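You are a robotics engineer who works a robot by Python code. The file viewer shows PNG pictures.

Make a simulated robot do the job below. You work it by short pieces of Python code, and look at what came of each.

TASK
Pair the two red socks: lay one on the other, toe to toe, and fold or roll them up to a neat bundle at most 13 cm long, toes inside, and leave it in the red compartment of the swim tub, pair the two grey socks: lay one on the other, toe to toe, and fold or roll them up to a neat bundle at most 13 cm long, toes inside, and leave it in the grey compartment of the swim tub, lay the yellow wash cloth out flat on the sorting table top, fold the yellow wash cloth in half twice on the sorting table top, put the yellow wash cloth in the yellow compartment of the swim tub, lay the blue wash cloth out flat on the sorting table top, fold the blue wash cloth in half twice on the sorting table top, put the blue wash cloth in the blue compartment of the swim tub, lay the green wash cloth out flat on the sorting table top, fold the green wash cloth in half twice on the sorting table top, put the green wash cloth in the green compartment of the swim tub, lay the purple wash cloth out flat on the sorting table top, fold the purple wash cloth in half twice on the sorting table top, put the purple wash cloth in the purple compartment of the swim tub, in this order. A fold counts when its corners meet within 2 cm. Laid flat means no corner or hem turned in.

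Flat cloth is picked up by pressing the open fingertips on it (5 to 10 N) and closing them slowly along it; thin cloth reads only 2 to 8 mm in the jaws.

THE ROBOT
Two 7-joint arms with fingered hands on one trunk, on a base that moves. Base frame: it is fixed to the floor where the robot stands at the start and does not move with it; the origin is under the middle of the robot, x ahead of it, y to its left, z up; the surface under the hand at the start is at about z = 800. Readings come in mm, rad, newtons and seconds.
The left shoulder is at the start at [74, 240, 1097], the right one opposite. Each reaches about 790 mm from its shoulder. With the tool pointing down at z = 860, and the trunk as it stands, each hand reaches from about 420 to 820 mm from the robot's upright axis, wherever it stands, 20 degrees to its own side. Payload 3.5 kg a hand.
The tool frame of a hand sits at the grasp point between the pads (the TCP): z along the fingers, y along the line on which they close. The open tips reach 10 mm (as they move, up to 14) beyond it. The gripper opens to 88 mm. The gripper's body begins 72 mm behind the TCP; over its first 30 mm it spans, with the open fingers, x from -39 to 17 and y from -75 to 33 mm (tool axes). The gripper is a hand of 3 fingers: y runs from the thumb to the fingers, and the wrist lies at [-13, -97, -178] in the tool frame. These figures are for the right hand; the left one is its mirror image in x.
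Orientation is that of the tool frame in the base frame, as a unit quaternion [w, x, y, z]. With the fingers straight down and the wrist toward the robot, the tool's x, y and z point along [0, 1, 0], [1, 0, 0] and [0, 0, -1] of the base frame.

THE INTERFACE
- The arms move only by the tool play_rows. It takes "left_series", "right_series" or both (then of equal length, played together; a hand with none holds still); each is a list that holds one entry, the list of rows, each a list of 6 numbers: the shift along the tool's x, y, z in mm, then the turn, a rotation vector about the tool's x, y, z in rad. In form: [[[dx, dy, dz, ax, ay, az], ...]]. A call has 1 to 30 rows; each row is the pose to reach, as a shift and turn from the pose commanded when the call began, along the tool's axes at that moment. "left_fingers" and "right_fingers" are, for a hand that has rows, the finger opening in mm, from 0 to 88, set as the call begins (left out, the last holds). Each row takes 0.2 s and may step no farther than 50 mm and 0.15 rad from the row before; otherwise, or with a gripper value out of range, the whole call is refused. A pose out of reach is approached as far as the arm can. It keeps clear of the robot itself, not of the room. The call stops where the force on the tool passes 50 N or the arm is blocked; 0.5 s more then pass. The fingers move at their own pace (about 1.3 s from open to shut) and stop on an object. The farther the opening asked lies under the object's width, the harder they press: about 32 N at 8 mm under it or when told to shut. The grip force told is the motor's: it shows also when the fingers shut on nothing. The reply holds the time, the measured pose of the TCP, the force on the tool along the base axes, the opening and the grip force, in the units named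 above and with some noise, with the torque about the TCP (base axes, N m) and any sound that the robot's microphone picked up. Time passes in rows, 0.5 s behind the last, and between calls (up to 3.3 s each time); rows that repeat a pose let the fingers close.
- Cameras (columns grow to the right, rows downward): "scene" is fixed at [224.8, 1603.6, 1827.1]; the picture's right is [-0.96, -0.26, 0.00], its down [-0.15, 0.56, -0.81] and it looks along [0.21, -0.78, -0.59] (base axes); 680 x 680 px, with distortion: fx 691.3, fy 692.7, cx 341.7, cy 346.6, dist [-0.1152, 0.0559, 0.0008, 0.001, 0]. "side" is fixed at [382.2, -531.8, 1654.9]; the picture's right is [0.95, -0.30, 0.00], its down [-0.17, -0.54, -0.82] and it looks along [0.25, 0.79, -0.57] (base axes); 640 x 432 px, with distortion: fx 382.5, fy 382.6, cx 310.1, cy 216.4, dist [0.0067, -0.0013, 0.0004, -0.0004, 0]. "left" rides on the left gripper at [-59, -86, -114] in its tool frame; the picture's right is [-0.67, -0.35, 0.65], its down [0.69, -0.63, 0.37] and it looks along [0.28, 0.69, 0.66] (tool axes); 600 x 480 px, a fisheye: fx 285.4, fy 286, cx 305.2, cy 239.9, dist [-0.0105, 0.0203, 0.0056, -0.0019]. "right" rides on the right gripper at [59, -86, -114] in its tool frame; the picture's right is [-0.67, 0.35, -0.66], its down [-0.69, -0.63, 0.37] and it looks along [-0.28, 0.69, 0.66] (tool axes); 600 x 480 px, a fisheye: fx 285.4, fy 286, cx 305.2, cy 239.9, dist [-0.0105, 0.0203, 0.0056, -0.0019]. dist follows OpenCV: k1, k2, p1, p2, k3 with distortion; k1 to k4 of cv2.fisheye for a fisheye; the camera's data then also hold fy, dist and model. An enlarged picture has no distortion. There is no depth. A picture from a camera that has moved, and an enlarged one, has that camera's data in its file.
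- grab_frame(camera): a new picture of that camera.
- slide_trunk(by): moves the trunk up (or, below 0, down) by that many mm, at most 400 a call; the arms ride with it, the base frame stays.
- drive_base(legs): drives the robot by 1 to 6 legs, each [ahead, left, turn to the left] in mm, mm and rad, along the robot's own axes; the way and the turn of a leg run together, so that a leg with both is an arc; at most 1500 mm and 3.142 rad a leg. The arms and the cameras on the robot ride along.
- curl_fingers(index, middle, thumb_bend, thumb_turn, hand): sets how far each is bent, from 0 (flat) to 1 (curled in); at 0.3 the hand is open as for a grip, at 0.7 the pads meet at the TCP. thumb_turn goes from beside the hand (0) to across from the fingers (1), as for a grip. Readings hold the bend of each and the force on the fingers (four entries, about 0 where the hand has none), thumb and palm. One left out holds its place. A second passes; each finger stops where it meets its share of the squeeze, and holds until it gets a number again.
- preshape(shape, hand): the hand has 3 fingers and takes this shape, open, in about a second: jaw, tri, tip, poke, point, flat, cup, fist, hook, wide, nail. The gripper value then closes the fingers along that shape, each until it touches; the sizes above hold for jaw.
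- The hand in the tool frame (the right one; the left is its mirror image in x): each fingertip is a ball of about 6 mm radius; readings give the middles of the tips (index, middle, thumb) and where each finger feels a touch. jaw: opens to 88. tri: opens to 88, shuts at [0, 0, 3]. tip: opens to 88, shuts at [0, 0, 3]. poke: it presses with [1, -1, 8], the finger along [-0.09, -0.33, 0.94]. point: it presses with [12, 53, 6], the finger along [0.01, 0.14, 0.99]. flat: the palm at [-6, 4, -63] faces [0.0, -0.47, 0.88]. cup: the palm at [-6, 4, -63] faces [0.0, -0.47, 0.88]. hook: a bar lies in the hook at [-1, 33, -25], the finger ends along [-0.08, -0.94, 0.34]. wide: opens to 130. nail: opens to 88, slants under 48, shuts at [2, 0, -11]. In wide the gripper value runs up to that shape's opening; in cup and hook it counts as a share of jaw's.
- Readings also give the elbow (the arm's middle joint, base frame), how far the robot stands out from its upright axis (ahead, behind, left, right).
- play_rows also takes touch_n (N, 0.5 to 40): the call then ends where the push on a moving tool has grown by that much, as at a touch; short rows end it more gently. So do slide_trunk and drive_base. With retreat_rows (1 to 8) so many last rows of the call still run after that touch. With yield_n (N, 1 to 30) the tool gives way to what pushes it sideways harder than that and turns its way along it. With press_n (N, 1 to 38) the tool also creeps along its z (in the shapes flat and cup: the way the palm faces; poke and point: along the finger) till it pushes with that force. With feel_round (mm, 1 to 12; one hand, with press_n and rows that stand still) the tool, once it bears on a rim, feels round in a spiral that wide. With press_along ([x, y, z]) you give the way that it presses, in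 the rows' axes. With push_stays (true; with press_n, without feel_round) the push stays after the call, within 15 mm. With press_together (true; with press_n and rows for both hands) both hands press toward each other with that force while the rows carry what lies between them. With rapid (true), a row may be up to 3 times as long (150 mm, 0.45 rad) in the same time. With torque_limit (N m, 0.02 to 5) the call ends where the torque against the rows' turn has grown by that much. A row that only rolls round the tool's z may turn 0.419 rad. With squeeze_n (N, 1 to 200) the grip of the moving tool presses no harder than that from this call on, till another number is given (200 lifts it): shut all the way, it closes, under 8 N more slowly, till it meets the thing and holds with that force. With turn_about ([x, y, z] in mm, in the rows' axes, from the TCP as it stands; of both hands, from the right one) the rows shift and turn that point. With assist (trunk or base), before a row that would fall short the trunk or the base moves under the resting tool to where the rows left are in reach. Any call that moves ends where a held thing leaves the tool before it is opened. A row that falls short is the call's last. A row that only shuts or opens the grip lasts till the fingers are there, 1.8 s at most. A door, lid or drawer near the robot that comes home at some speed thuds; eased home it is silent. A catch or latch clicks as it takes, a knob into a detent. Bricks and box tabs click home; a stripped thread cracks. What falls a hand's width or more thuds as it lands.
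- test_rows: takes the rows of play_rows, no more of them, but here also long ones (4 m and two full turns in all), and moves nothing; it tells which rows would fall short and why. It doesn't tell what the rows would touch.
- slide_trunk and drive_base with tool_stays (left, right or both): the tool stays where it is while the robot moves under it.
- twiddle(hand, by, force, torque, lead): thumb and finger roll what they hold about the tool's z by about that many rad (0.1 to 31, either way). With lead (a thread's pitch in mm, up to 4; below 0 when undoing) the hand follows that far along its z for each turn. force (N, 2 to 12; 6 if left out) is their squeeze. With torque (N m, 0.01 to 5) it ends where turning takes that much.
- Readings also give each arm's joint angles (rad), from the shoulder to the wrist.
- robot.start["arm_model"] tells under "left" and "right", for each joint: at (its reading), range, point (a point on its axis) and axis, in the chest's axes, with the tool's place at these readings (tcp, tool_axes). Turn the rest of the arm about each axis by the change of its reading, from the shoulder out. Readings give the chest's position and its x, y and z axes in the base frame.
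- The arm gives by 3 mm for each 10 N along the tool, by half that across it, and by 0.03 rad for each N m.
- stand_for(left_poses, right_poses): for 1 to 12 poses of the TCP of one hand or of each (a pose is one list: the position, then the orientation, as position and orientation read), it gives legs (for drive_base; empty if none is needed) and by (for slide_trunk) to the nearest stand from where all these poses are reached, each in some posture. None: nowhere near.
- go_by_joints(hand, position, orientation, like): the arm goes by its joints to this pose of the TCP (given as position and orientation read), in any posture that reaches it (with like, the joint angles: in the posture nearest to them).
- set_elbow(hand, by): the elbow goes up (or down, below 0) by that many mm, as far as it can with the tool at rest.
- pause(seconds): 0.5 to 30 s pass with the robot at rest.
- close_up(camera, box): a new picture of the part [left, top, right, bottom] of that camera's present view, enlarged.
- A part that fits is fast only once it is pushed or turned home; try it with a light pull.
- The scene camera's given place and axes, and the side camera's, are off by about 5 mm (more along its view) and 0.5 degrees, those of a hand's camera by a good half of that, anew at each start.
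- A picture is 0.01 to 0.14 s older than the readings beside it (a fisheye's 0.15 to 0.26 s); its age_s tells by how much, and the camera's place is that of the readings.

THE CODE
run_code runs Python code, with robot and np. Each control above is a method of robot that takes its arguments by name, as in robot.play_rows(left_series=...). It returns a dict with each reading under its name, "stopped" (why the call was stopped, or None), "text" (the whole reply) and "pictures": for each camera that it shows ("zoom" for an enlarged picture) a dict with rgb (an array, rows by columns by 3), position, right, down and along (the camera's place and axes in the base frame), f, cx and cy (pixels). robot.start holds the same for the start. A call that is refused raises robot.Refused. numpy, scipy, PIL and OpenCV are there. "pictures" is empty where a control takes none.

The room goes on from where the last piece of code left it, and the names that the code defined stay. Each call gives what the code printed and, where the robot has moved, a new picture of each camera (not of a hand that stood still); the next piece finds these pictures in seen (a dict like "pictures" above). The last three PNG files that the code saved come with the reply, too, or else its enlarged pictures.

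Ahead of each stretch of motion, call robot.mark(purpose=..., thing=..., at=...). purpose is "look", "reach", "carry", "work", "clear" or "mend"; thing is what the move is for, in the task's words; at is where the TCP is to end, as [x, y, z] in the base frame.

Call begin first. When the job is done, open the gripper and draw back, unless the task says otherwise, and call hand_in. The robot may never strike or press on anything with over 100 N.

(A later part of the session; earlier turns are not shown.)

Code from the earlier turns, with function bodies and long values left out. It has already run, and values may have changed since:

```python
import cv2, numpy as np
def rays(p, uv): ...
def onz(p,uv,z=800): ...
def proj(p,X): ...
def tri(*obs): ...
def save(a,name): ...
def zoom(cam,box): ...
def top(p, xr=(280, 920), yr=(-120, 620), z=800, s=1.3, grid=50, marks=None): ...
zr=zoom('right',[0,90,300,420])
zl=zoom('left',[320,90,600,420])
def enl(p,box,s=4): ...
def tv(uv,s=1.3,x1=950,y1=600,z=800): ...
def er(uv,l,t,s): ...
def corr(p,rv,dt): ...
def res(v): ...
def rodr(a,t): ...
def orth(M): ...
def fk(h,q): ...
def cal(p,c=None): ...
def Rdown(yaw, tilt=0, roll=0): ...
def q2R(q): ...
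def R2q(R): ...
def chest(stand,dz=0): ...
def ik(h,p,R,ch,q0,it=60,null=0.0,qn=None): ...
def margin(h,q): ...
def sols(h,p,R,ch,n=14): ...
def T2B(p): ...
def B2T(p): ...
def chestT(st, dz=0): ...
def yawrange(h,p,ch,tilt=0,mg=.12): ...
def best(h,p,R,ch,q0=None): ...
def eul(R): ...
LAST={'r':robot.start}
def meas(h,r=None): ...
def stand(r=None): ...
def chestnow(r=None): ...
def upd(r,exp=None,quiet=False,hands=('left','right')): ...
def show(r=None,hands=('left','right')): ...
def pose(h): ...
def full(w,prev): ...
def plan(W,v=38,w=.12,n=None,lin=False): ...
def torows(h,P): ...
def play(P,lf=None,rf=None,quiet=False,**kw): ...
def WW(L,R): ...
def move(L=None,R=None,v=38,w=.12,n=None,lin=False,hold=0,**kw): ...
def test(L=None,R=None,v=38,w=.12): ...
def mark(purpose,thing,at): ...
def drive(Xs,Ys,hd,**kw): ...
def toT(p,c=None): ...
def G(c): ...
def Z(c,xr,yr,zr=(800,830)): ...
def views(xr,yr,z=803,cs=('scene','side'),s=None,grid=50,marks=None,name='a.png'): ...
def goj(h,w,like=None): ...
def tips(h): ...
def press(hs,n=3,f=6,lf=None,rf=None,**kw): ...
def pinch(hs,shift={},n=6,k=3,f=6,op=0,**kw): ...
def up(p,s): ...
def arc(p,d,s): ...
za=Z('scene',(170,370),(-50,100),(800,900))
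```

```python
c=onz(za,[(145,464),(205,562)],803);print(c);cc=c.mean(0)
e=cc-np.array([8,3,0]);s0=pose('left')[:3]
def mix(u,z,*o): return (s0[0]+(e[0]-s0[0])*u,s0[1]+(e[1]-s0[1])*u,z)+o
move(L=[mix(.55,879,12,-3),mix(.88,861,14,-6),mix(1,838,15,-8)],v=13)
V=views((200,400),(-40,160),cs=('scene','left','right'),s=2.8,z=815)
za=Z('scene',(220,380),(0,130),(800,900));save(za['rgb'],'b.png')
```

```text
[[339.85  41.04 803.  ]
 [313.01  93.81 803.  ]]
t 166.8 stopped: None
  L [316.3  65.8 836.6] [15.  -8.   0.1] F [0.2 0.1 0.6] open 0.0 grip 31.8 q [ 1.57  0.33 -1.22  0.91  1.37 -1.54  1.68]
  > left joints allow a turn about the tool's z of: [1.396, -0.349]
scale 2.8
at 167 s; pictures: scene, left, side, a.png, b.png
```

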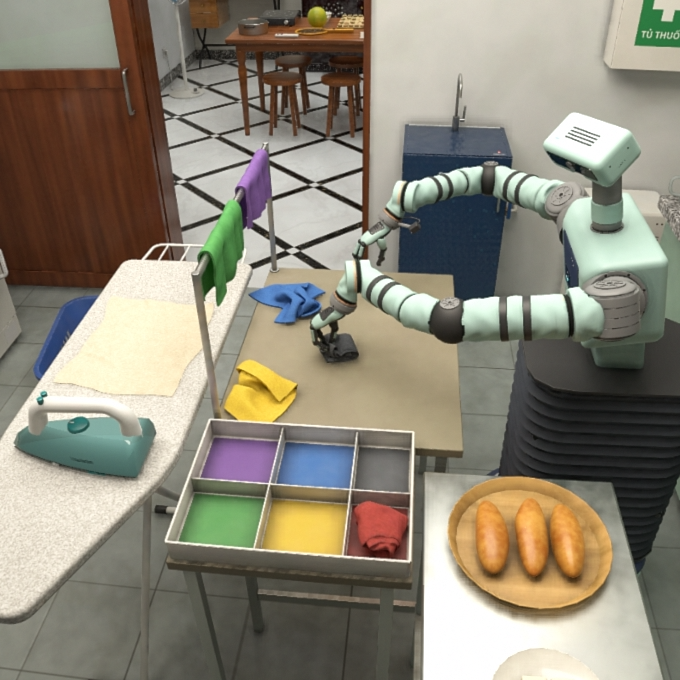

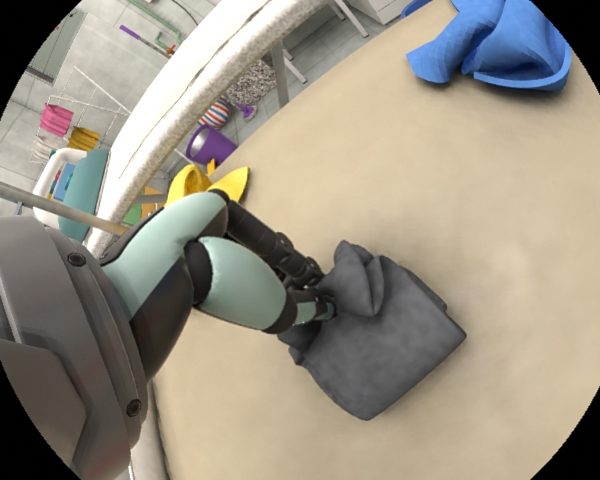

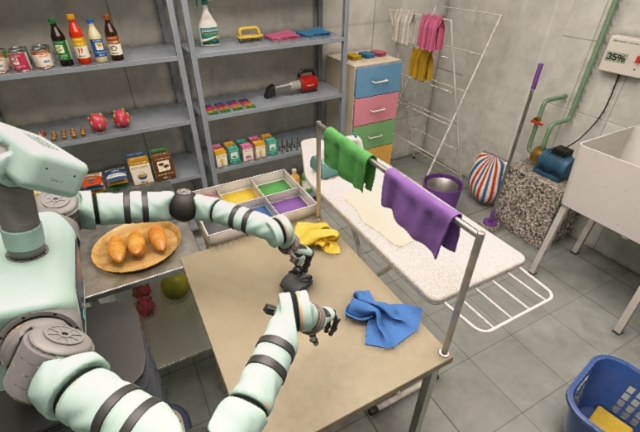

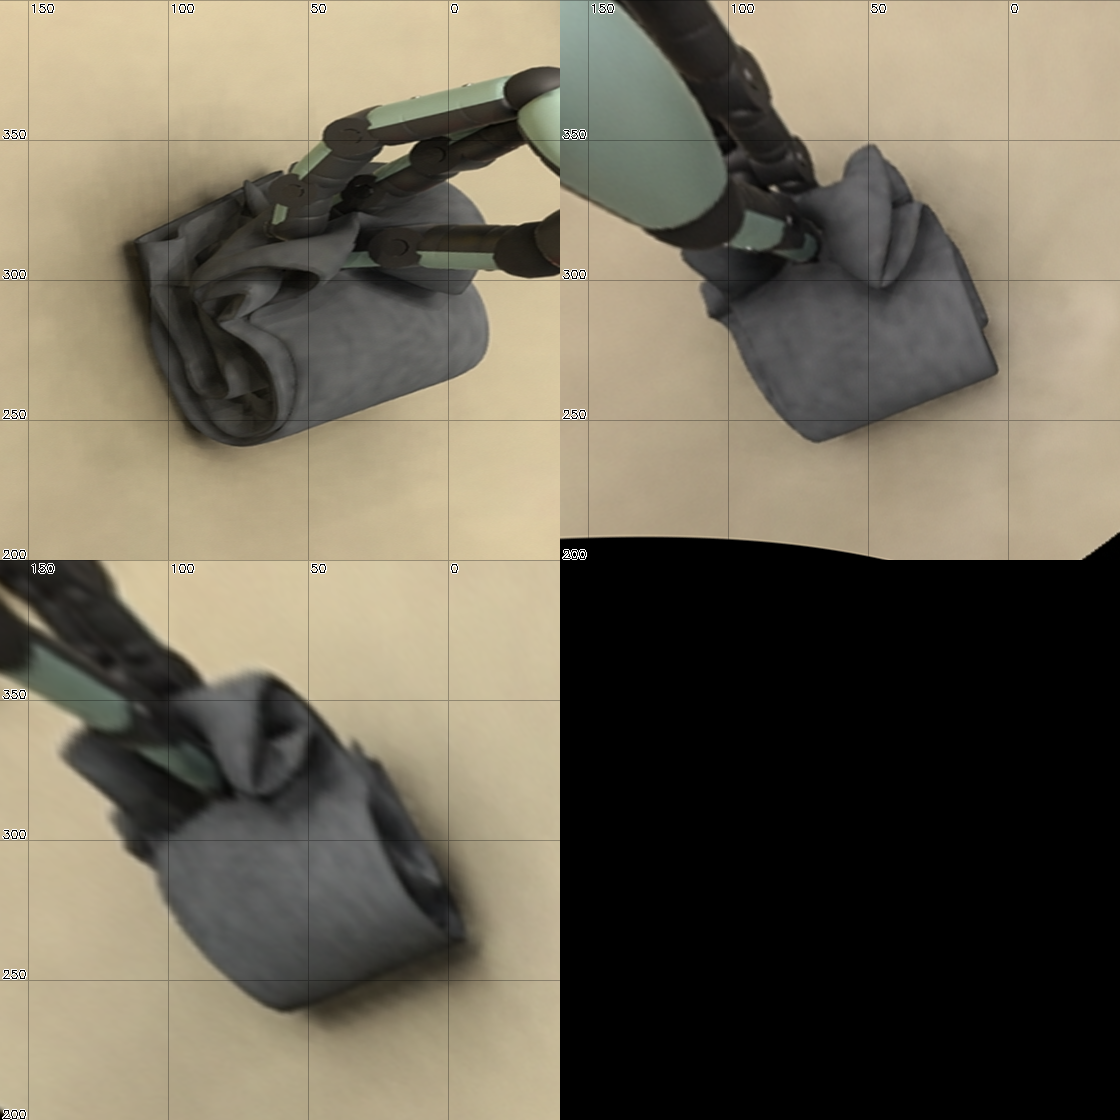

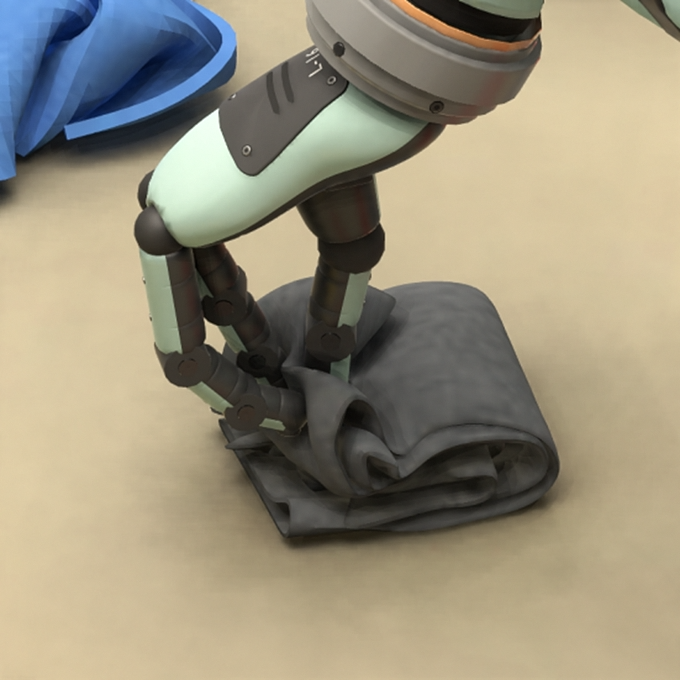

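```python
mark('clear','grey sock bundle',(295,60,880))
move(L=[(320,67,838)],n=2,lf=26,quiet=True)
move(L=[(321,68,860,16,-6),(300,62,885,20,0)],lf=88,v=16)
V=views((200,400),(-40,160),cs=('scene','left','right','side'),s=2.8,z=815)
za=Z('scene',(240,360),(10,120),(800,860));save(za['rgb'],'b.png')
zb=Z('side',(240,360),(0,120),(800,860));save(zb['rgb'],'c.png')
```

```text
t 169.6 stopped: None
  L [299.9  61.6 884.7] [19.7  0.3  0. ] F [ 0.6  0.6 -0.1] open 87.1 grip 0.1 q [ 1.64  0.43 -1.29  1.19  1.38 -1.73  2.04]
  > left joints allow a turn about the tool's z of: [1.92, -0.698]
scale 2.8
at 170 s; pictures: scene, left, side, a.png, b.png, c.png
```

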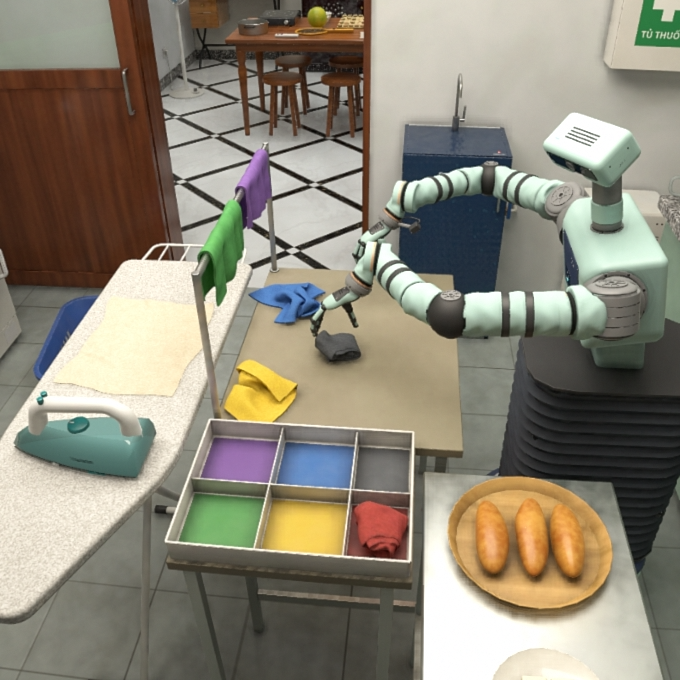

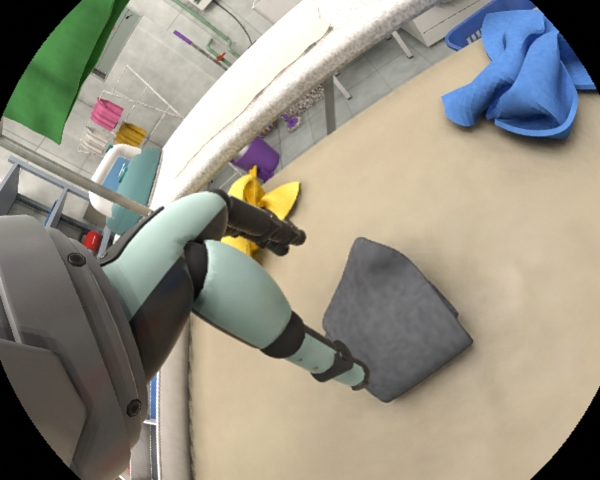

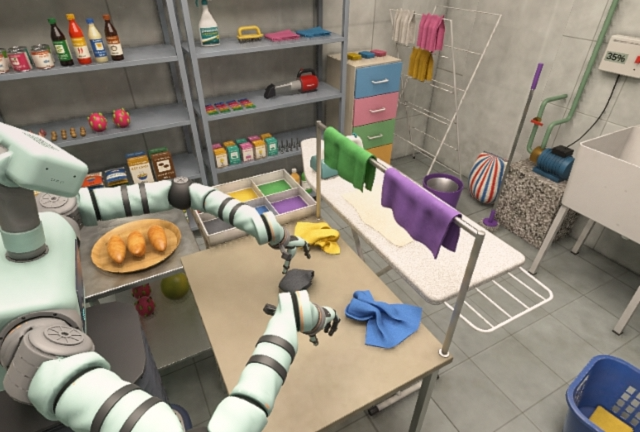

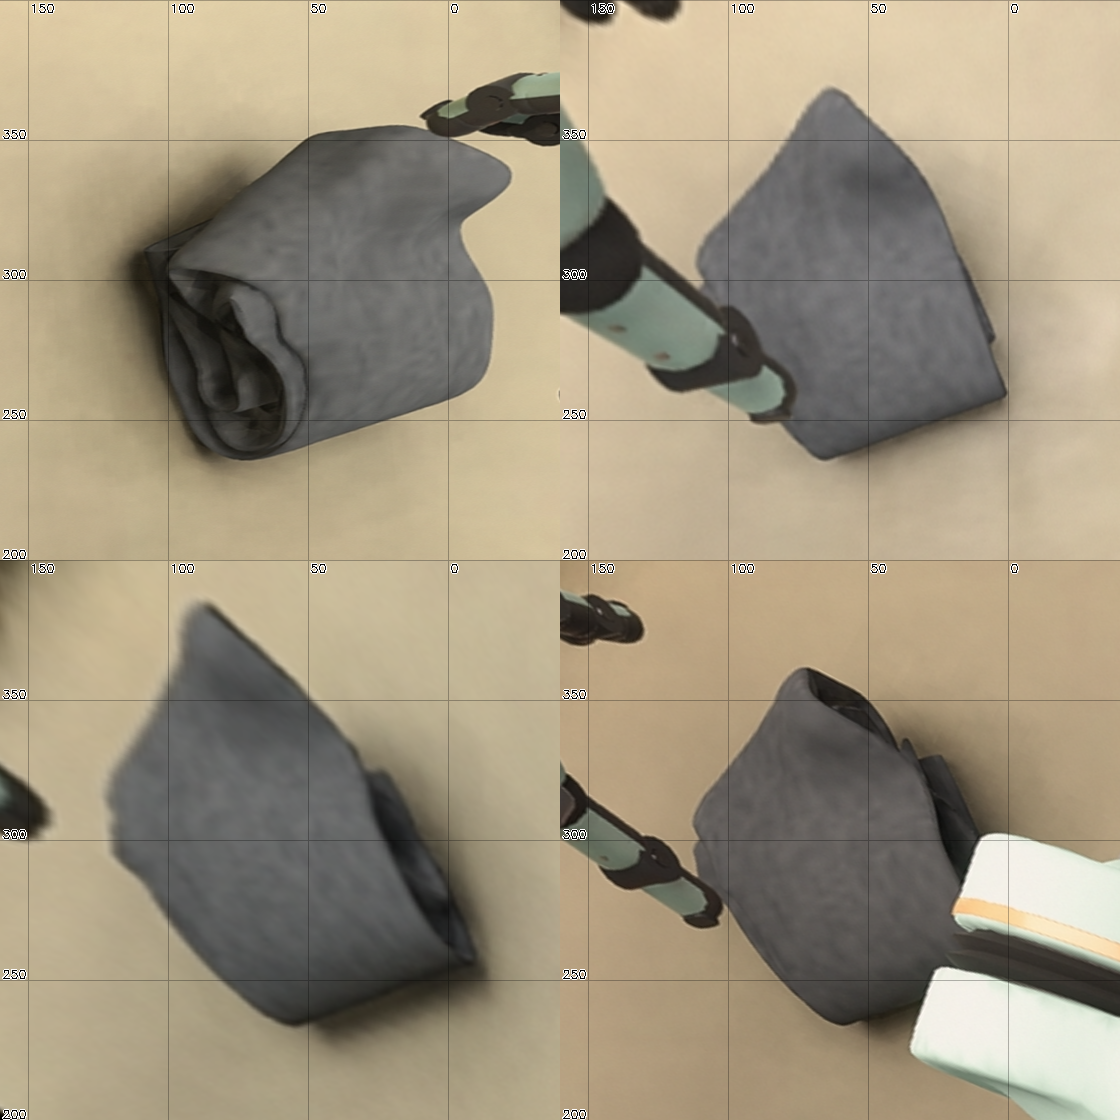

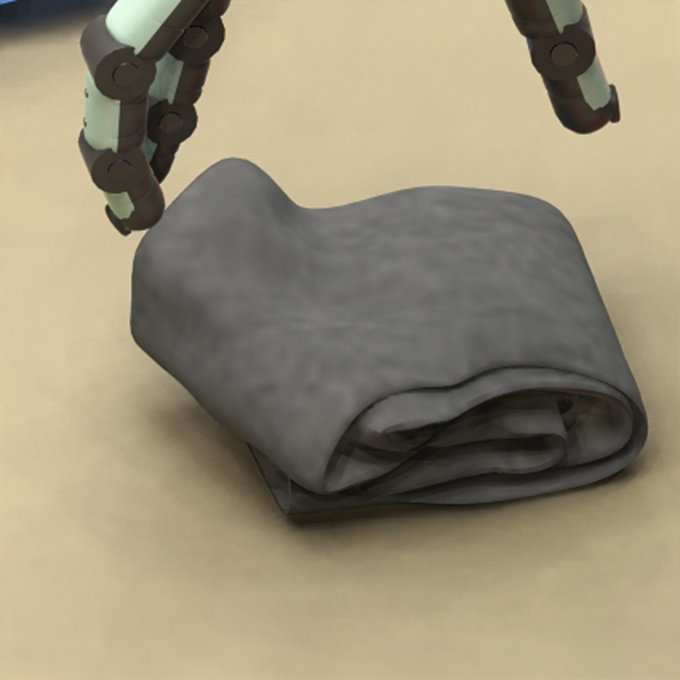

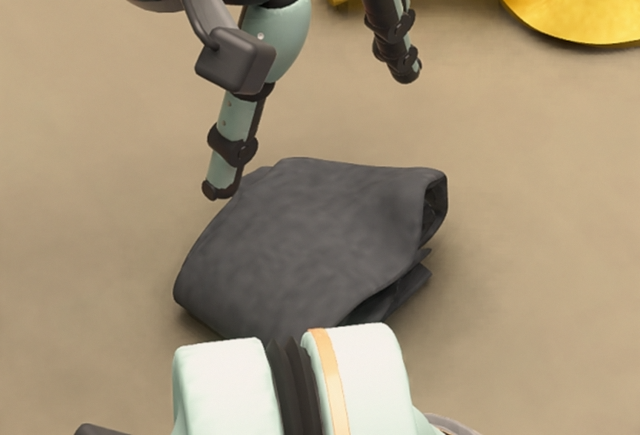

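```python
mark('reach','grey sock bundle',(289,59,810))
move(L=[(291,60,865,23,0),(289,59,835,24,0),(289,59,812,24,0)],v=15,quiet=True)
r=press(('left',),n=4,f=4)
r=press(('left',),n=6,f=4,lf=44)
print(tips('left'))
za=Z('scene',(220,360),(0,130),(800,900))
```

```text
t 172.8 stopped: None
  L [287.7  56.9 808.2] [23.8  0.4  0.5] F [-0.2  0.4  3.5] open 85.8 grip 0.0 q [ 1.54  0.34 -1.35  1.11  1.26 -1.67  2.13]
  > left joints allow a turn about the tool's z of: [1.92, -0.524]
t 174.5 stopped: None
  L [287.9  56.8 807.9] [23.8  0.1  0.3] F [0.1 0.5 3.5] open 23.1 grip 5.0 q [ 1.54  0.34 -1.35  1.11  1.26 -1.67  2.13]
  > left joints allow a turn about the tool's z of: [1.92, -0.524]
[[301.06  58.67 806.  ]
 [299.64  72.04 805.98]
 [278.11  51.47 808.28]]
at 175 s; pictures: scene, left, side, 231_zoom.png
```

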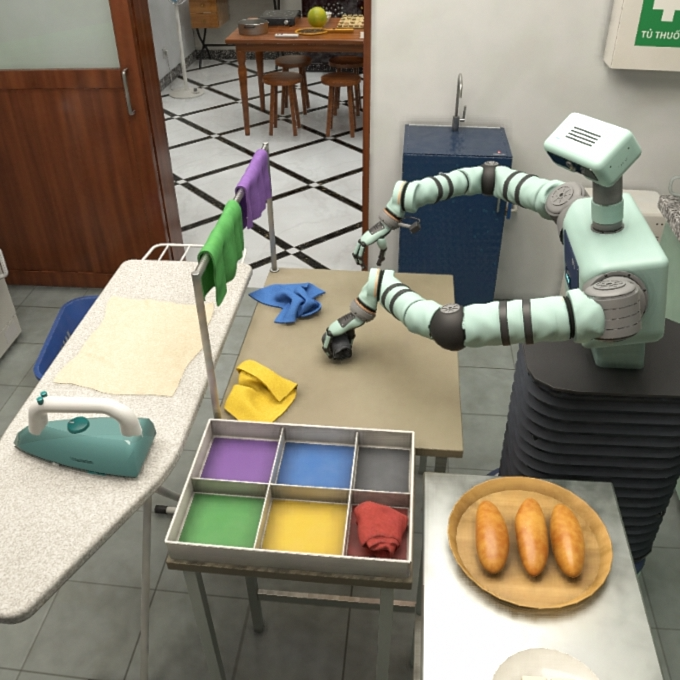

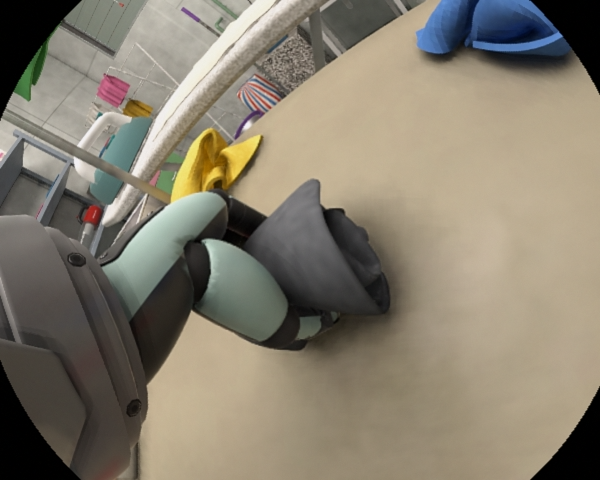

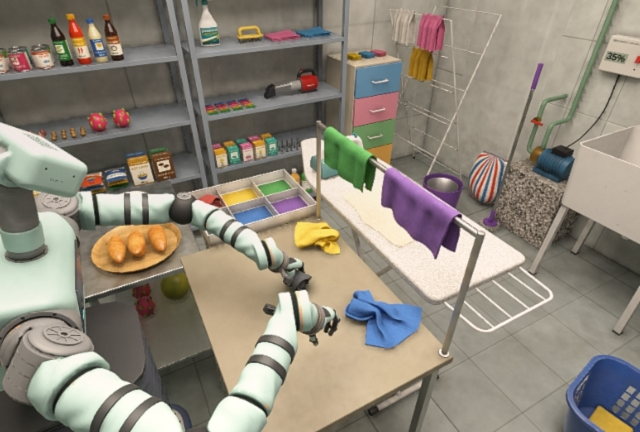

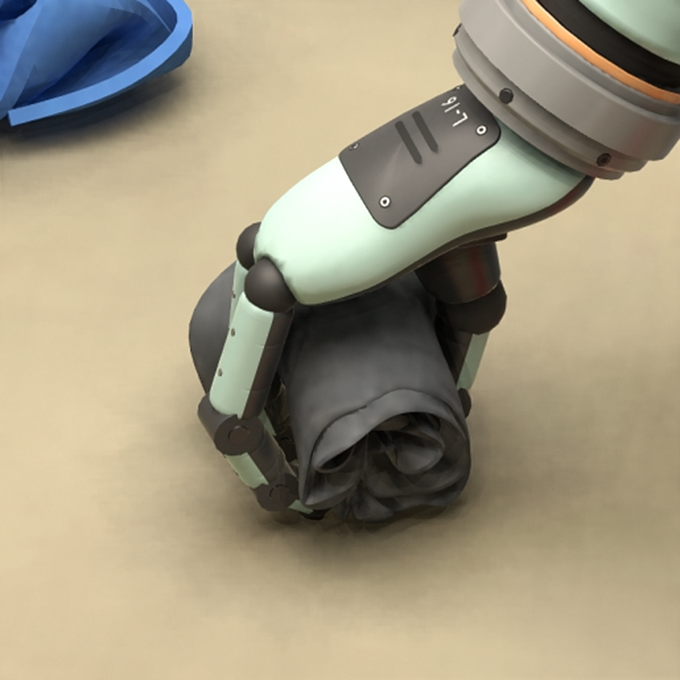

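```python
mark('carry','grey sock bundle to the grey compartment',(162,447,818))
move(L=[(286,60,850,24,0,0),(262,140,900,20),(185,370,905,6),(163,445,885,3),(163,447,868,3)],v=34)
move(L=[(162,447,845,3),(162,447,817,3)],v=15)
mark('clear','grey sock bundle',(170,430,915))
move(L=[(162,447,819)],n=4,lf=72,quiet=True)
move(L=[(162,447,860),(175,425,915)],v=22)
V=views((80,260),(350,560),cs=('scene','left'),s=3,z=825)
za=Z('scene',(90,240),(360,560),(800,860));save(za['rgb'],'b.png')
```

```text
t 179.2 stopped: None
  L [162.5 446.5 870.8] [ 2.9 -0.2 -0.1] F [ 0.4 -0.4 -0.2] open 18.4 grip 0.8 q [ 0.99  1.7  -1.06  1.97  1.31 -0.87  1.15]
  > left joints allow a turn about the tool's z of: [0.175, -1.396]
t 180.9 stopped: None
  L [162.8 447.4 814.7] [ 3.1 -0.1 -0.2] F [-0.  -0.2 -0.3] open 18.5 grip 0.3 q [ 0.94  1.61 -1.14  1.92  1.11 -0.78  1.22]
  > left joints allow a turn about the tool's z of: [0.175, -1.396]
t 184.2 stopped: None
  L [175.4 424.8 915.6] [ 2.9 -0.2 -0.1] F [-1.  -0.1  0.1] open 71.5 grip 0.1 q [ 1.13  1.68 -1.05  1.99  1.45 -1.03  1.16]
  > left joints allow a turn about the tool's z of: [1.92, -1.396]
scale 3
at 184 s; pictures: scene, left, side, a.png, b.png
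```

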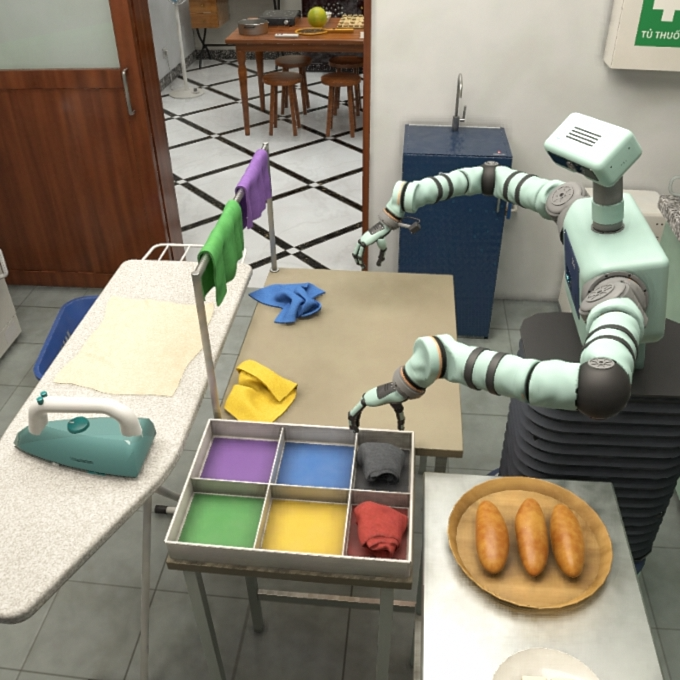

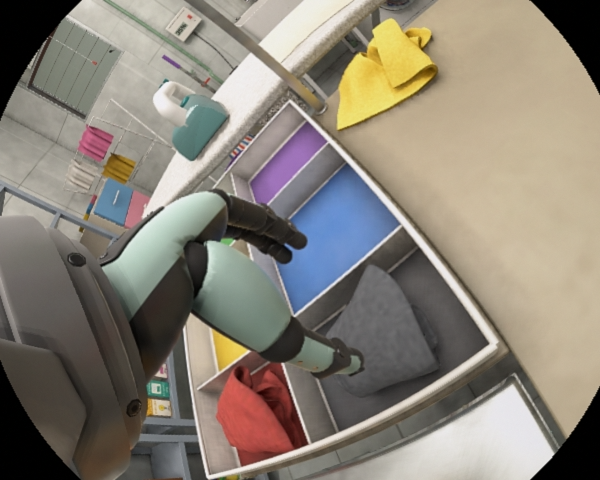

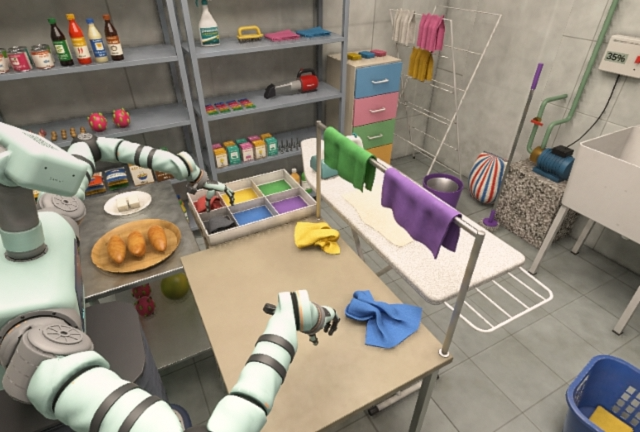

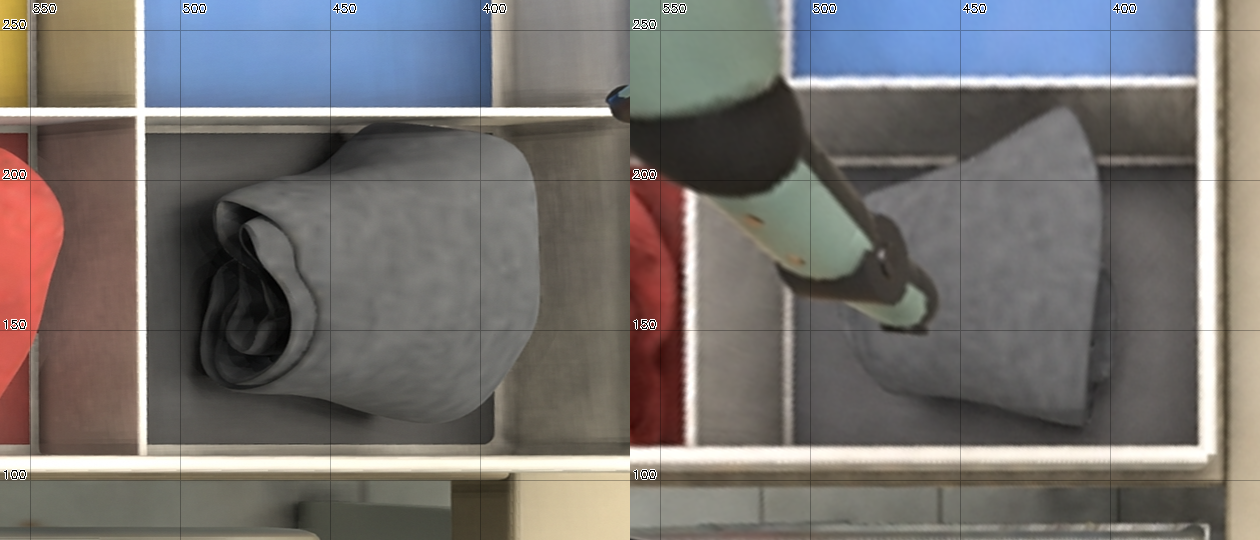

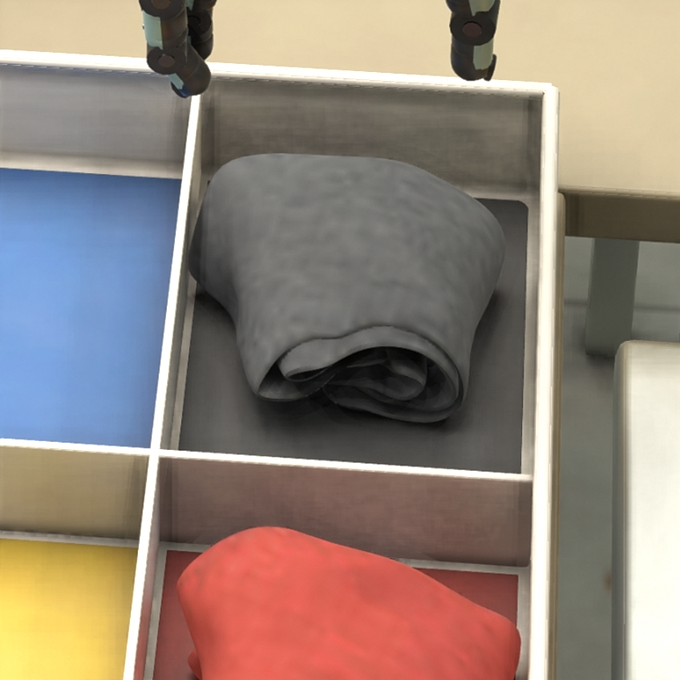

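```python
V=views((330,570),(110,380),cs=('scene','side','left','right'),s=2.6,z=805)
za=Z('scene',(370,540),(150,340),(800,850));save(za['rgb'],'b.png')
zb=Z('side',(370,540),(150,340),(800,850));save(zb['rgb'],'c.png')
```

```text
scale 2.6
at 184 s; pictures: a.png, b.png, c.png
```

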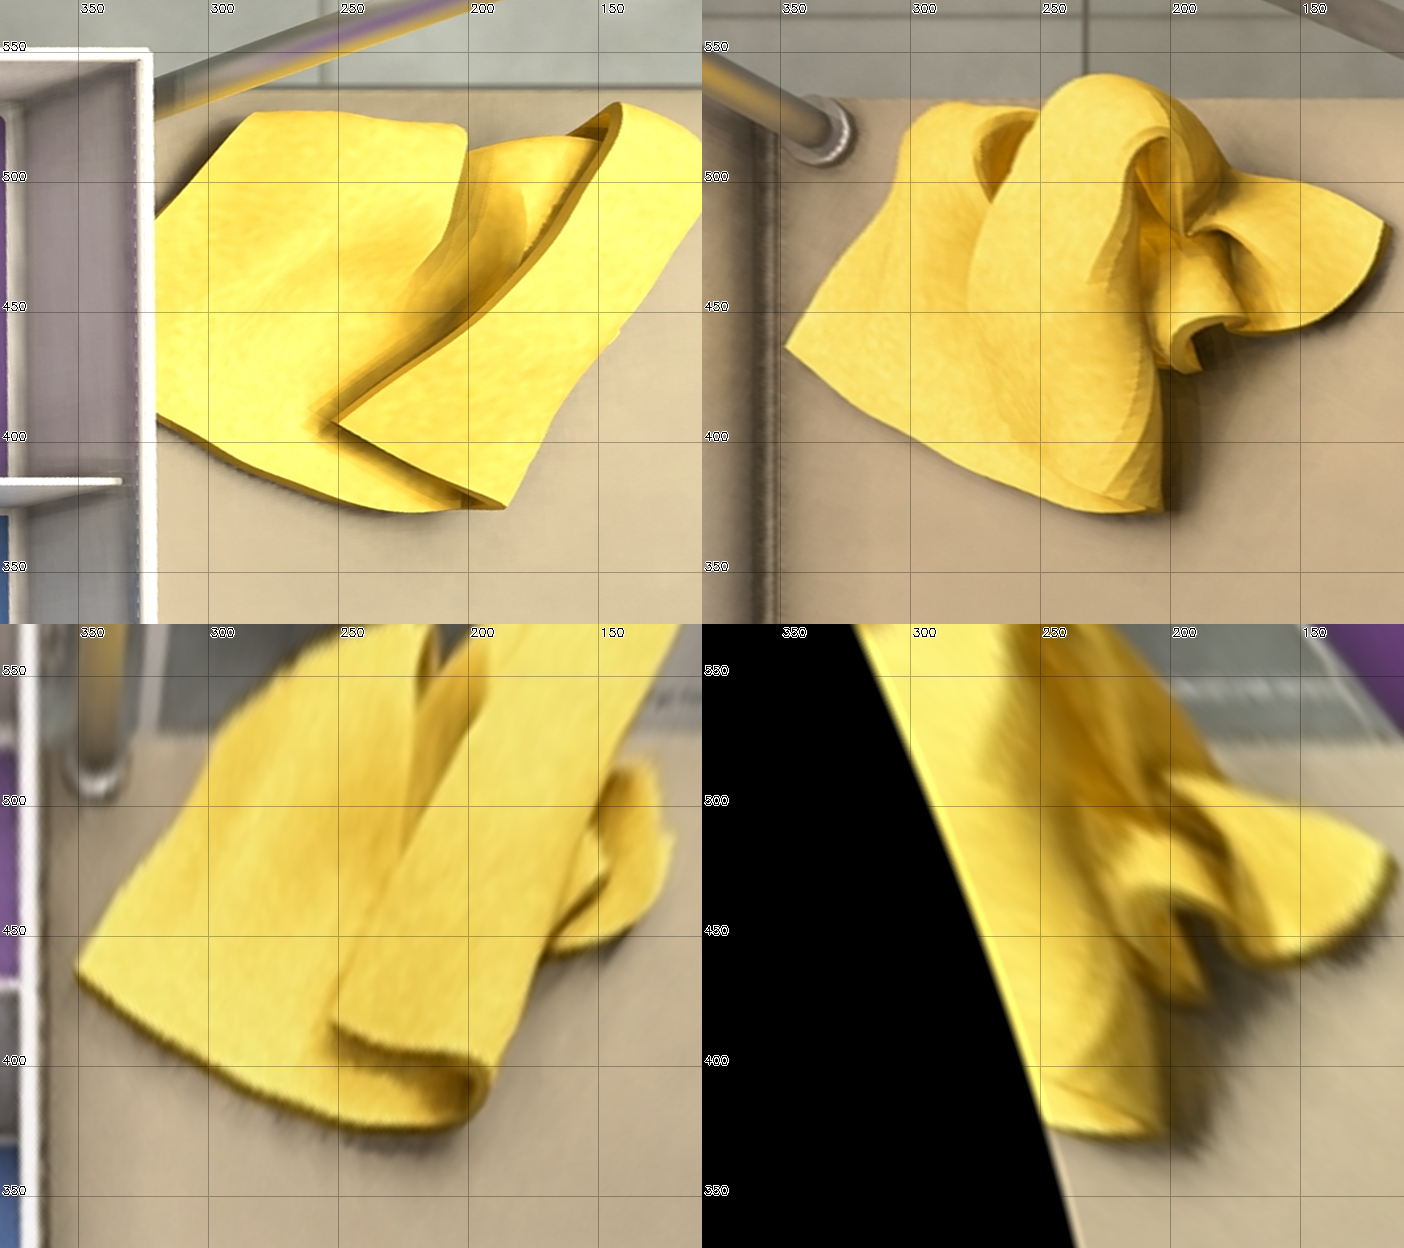

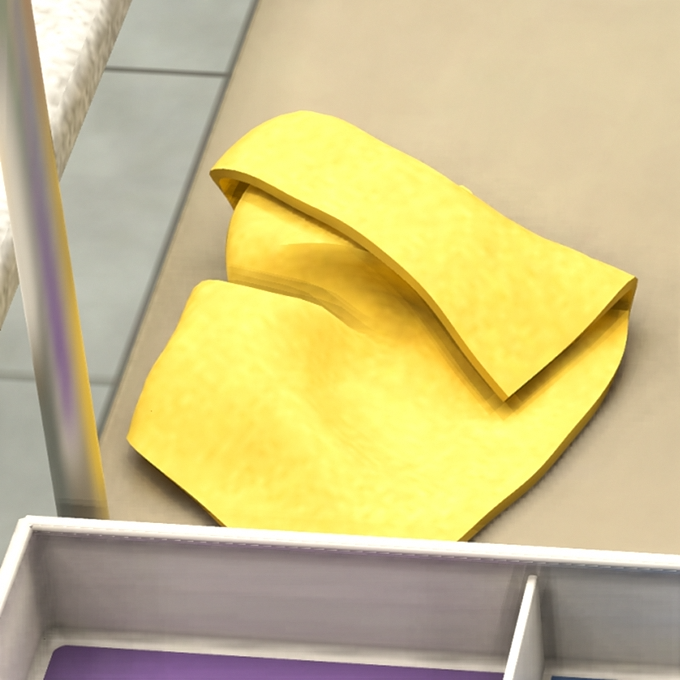

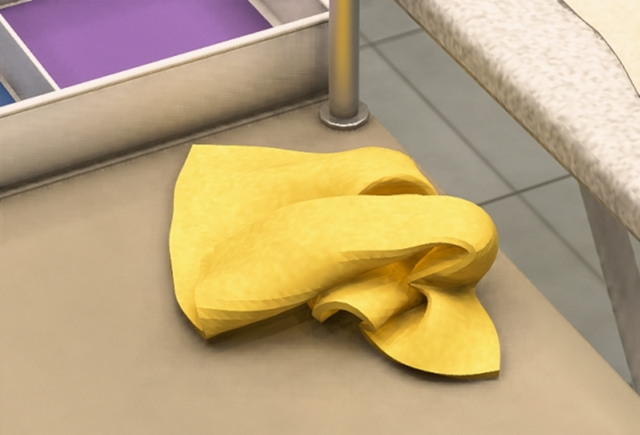

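```python
ims=[]
for z in(150,300):
    ims.append(np.concatenate([top(cal(p,c),(-150,450),(-400,400),z,0.8) for p,c in((zr,'right'),(zl,'left'))],1))
save(np.concatenate(ims,0),'a.png')
sc1=G('scene');sd1=G('side')
ims=[]
for z in(760,860):
    ims.append(np.concatenate([top(p,(-600,100),(-350,450),z,0.75) for p in(sc1,sd1)],1))
save(np.concatenate(ims,0),'b.png');print(stand(),LAST['r']['stands out'])
```

```text
[-348.18   50.37   -0.38] [638.0, 247.0, 593.0, 550.0]
at 184 s; pictures: a.png, b.png
```

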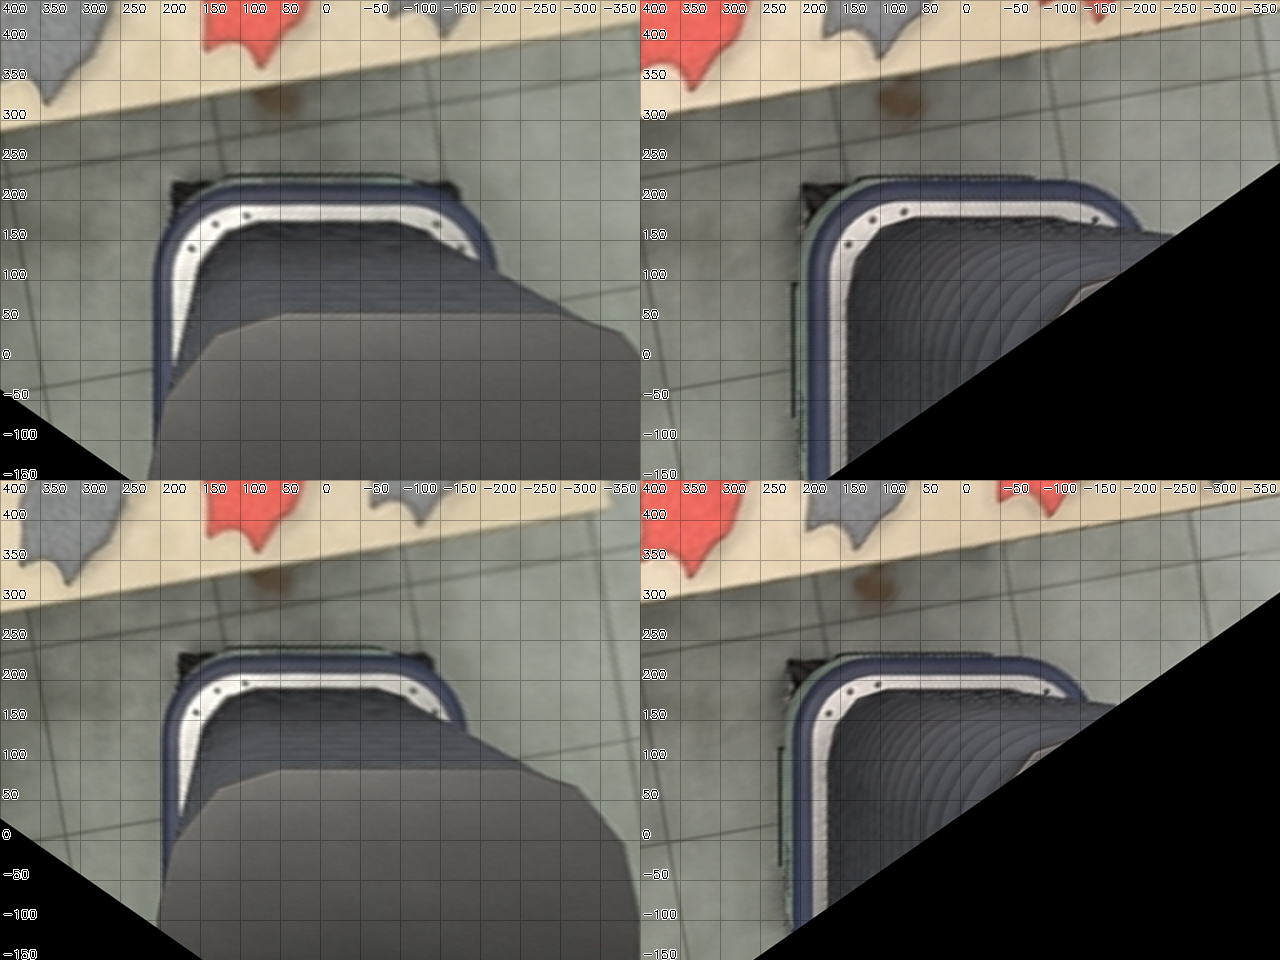

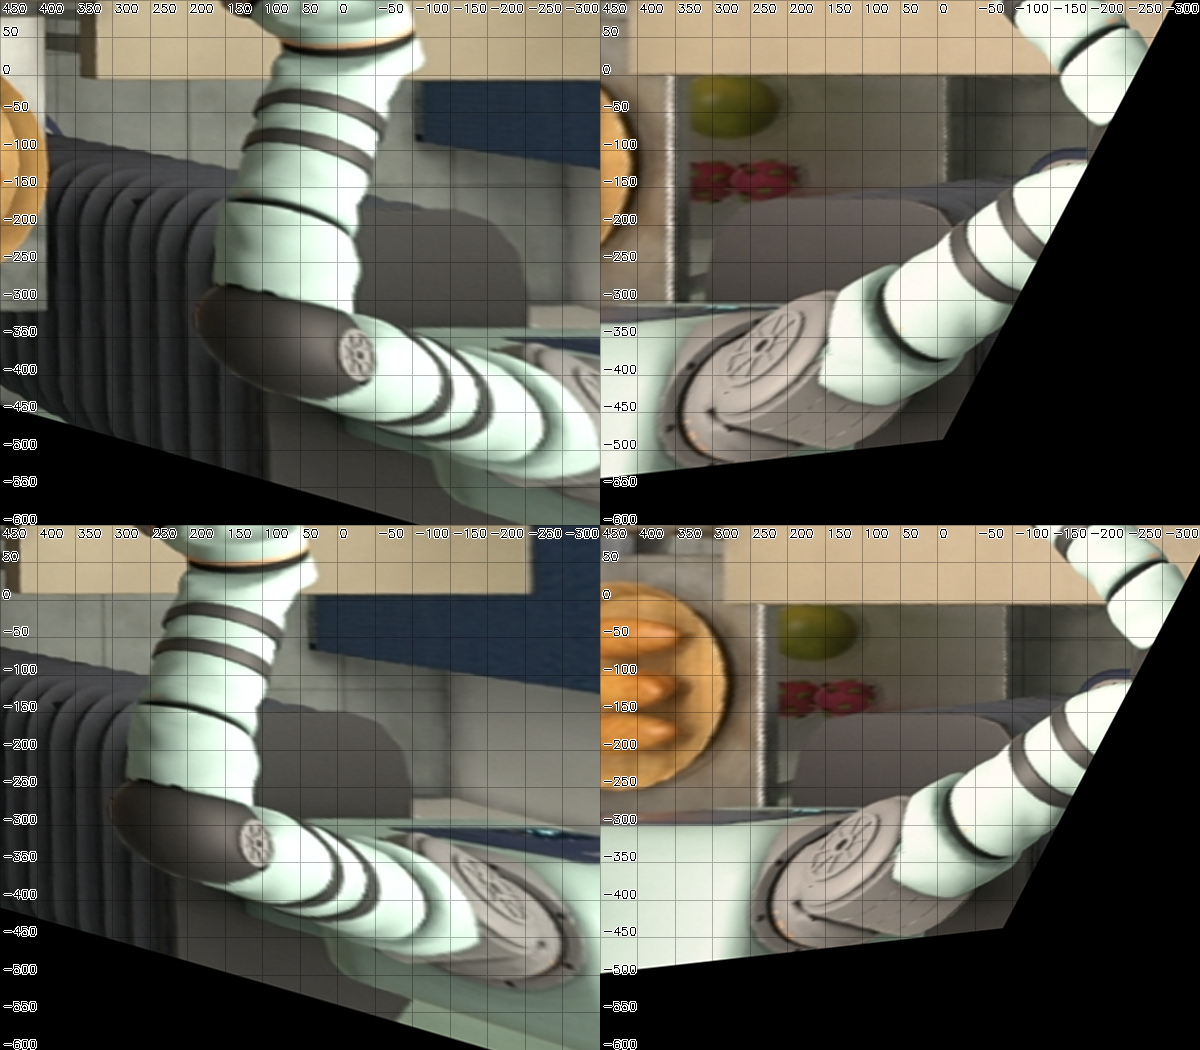

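```python
mark('reach','yellow wash cloth',(432,328,812))
drive(-290,115,0)
L=[(300,440,905,-2),(410,345,880,-8),(431,328,850,-8)]
test(L=L)
V=views((330,570),(110,380),cs=('left',),s=2.6,z=803)
```

```text
t 185.9 stopped: None
  L [231.4 495.6 915.1] [ 3.3  0.1 -0.3] F [-0.6 -0.2  0.1] open 71.5 grip 0.0 q [ 1.13  1.69 -1.05  1.99  1.45 -1.02  1.16]
  R [ 292.5 -144.9  905.6] [20.6 -0.2  0. ] F [ 0.  -0.9  0.3] open 29.4 grip 0.1 q [ 1.1   1.25 -0.82  1.79  1.53 -1.22  0.79]
stand [-293.78  115.92   -0.03]
9 rows: every row is in reach
left fingertips at the last pose, as now bent (base frame): [[726.0, 584.0, 846.0], [726.0, 599.0, 846.0], [641.0, 587.0, 847.0]]
scale 2.6
at 186 s; pictures: scene, right, left, side, a.png
```

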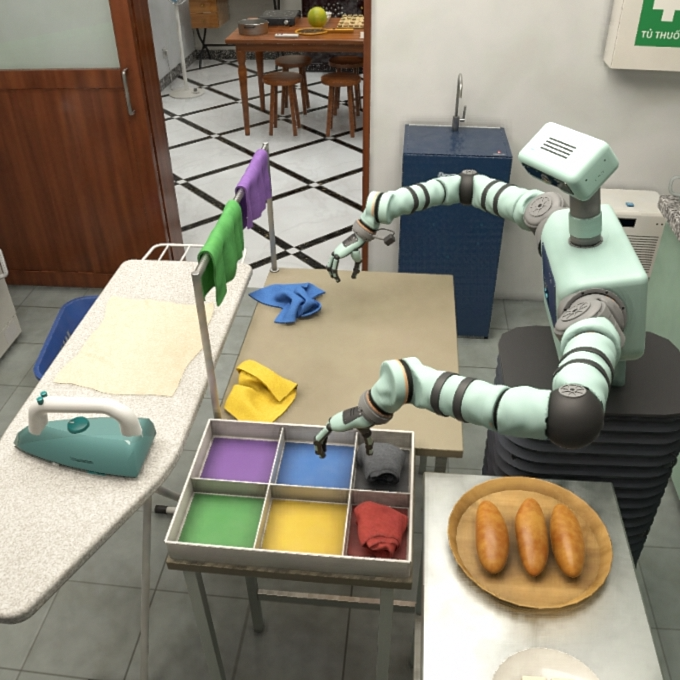

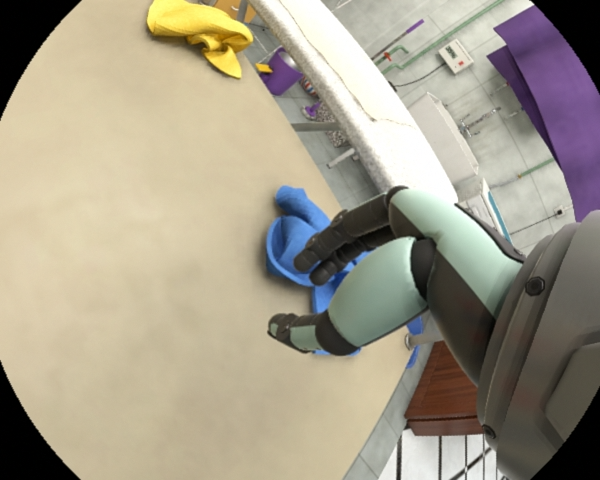

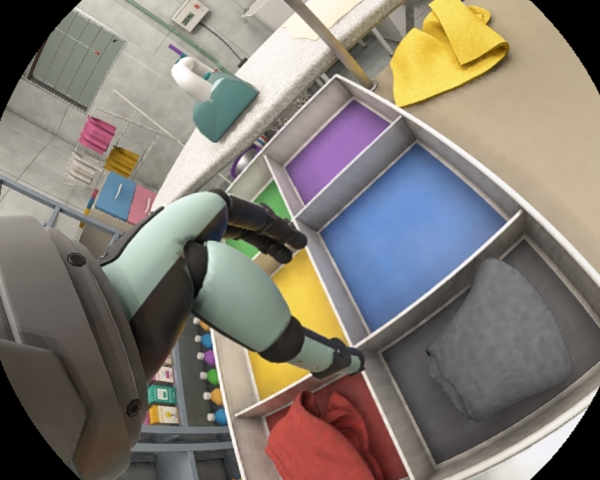

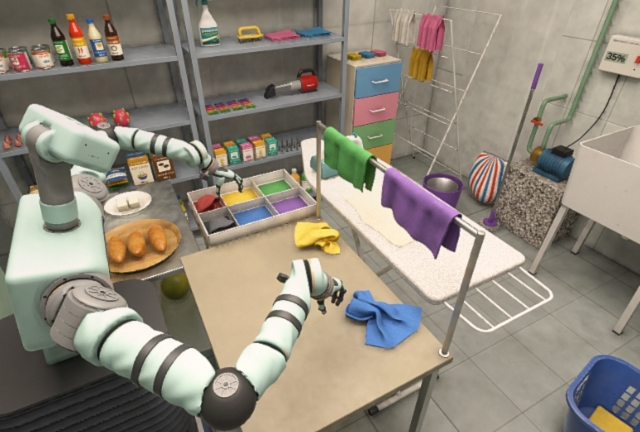

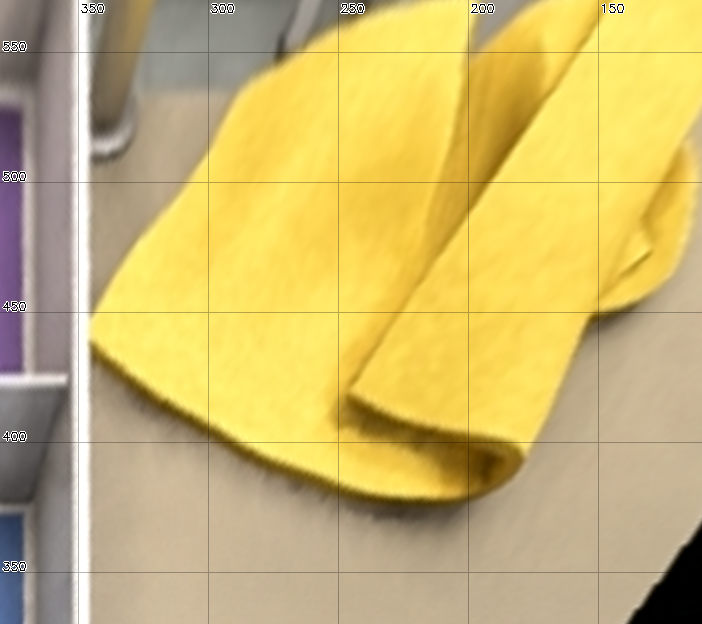

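```python
move(L=[(300,440,905,-10),(405,345,880,-28),(432,326,850,-33),(433,325,832,-33)],lf=24,v=28)
move(L=[(433,325,814,-33,4)],v=12,quiet=True)
r=press(('left',),n=4,f=7)
print(tips('left'))
zb=Z('side',(390,480),(290,360),(800,850))
```

```text
t 189.5 stopped: None
  L [433.8 324.3 829.2] [-32.9   0.1  -0.1] F [-0.2 -0.1  0.5] open 23.9 grip 0.1 q [ 1.37  0.67 -0.97  0.74  1.76 -1.03 -0.08]
  > left joints allow a turn about the tool's z of: [0.175, -1.571]
t 191.7 stopped: None
  L [433.9 326.1 812.8] [-32.8   4.2  -0.3] F [-0.1  0.8  6.3] open 24.4 grip 0.0 q [ 1.3   0.68 -0.94  0.78  1.74 -0.91 -0.14]
  > left joints allow a turn about the tool's z of: [0.175, -1.571]
[[446.15 311.97 810.74]
 [452.92 324.5  810.88]
 [419.4  335.79 809.42]]
at 192 s; pictures: scene, left, side, 256_zoom.png
```

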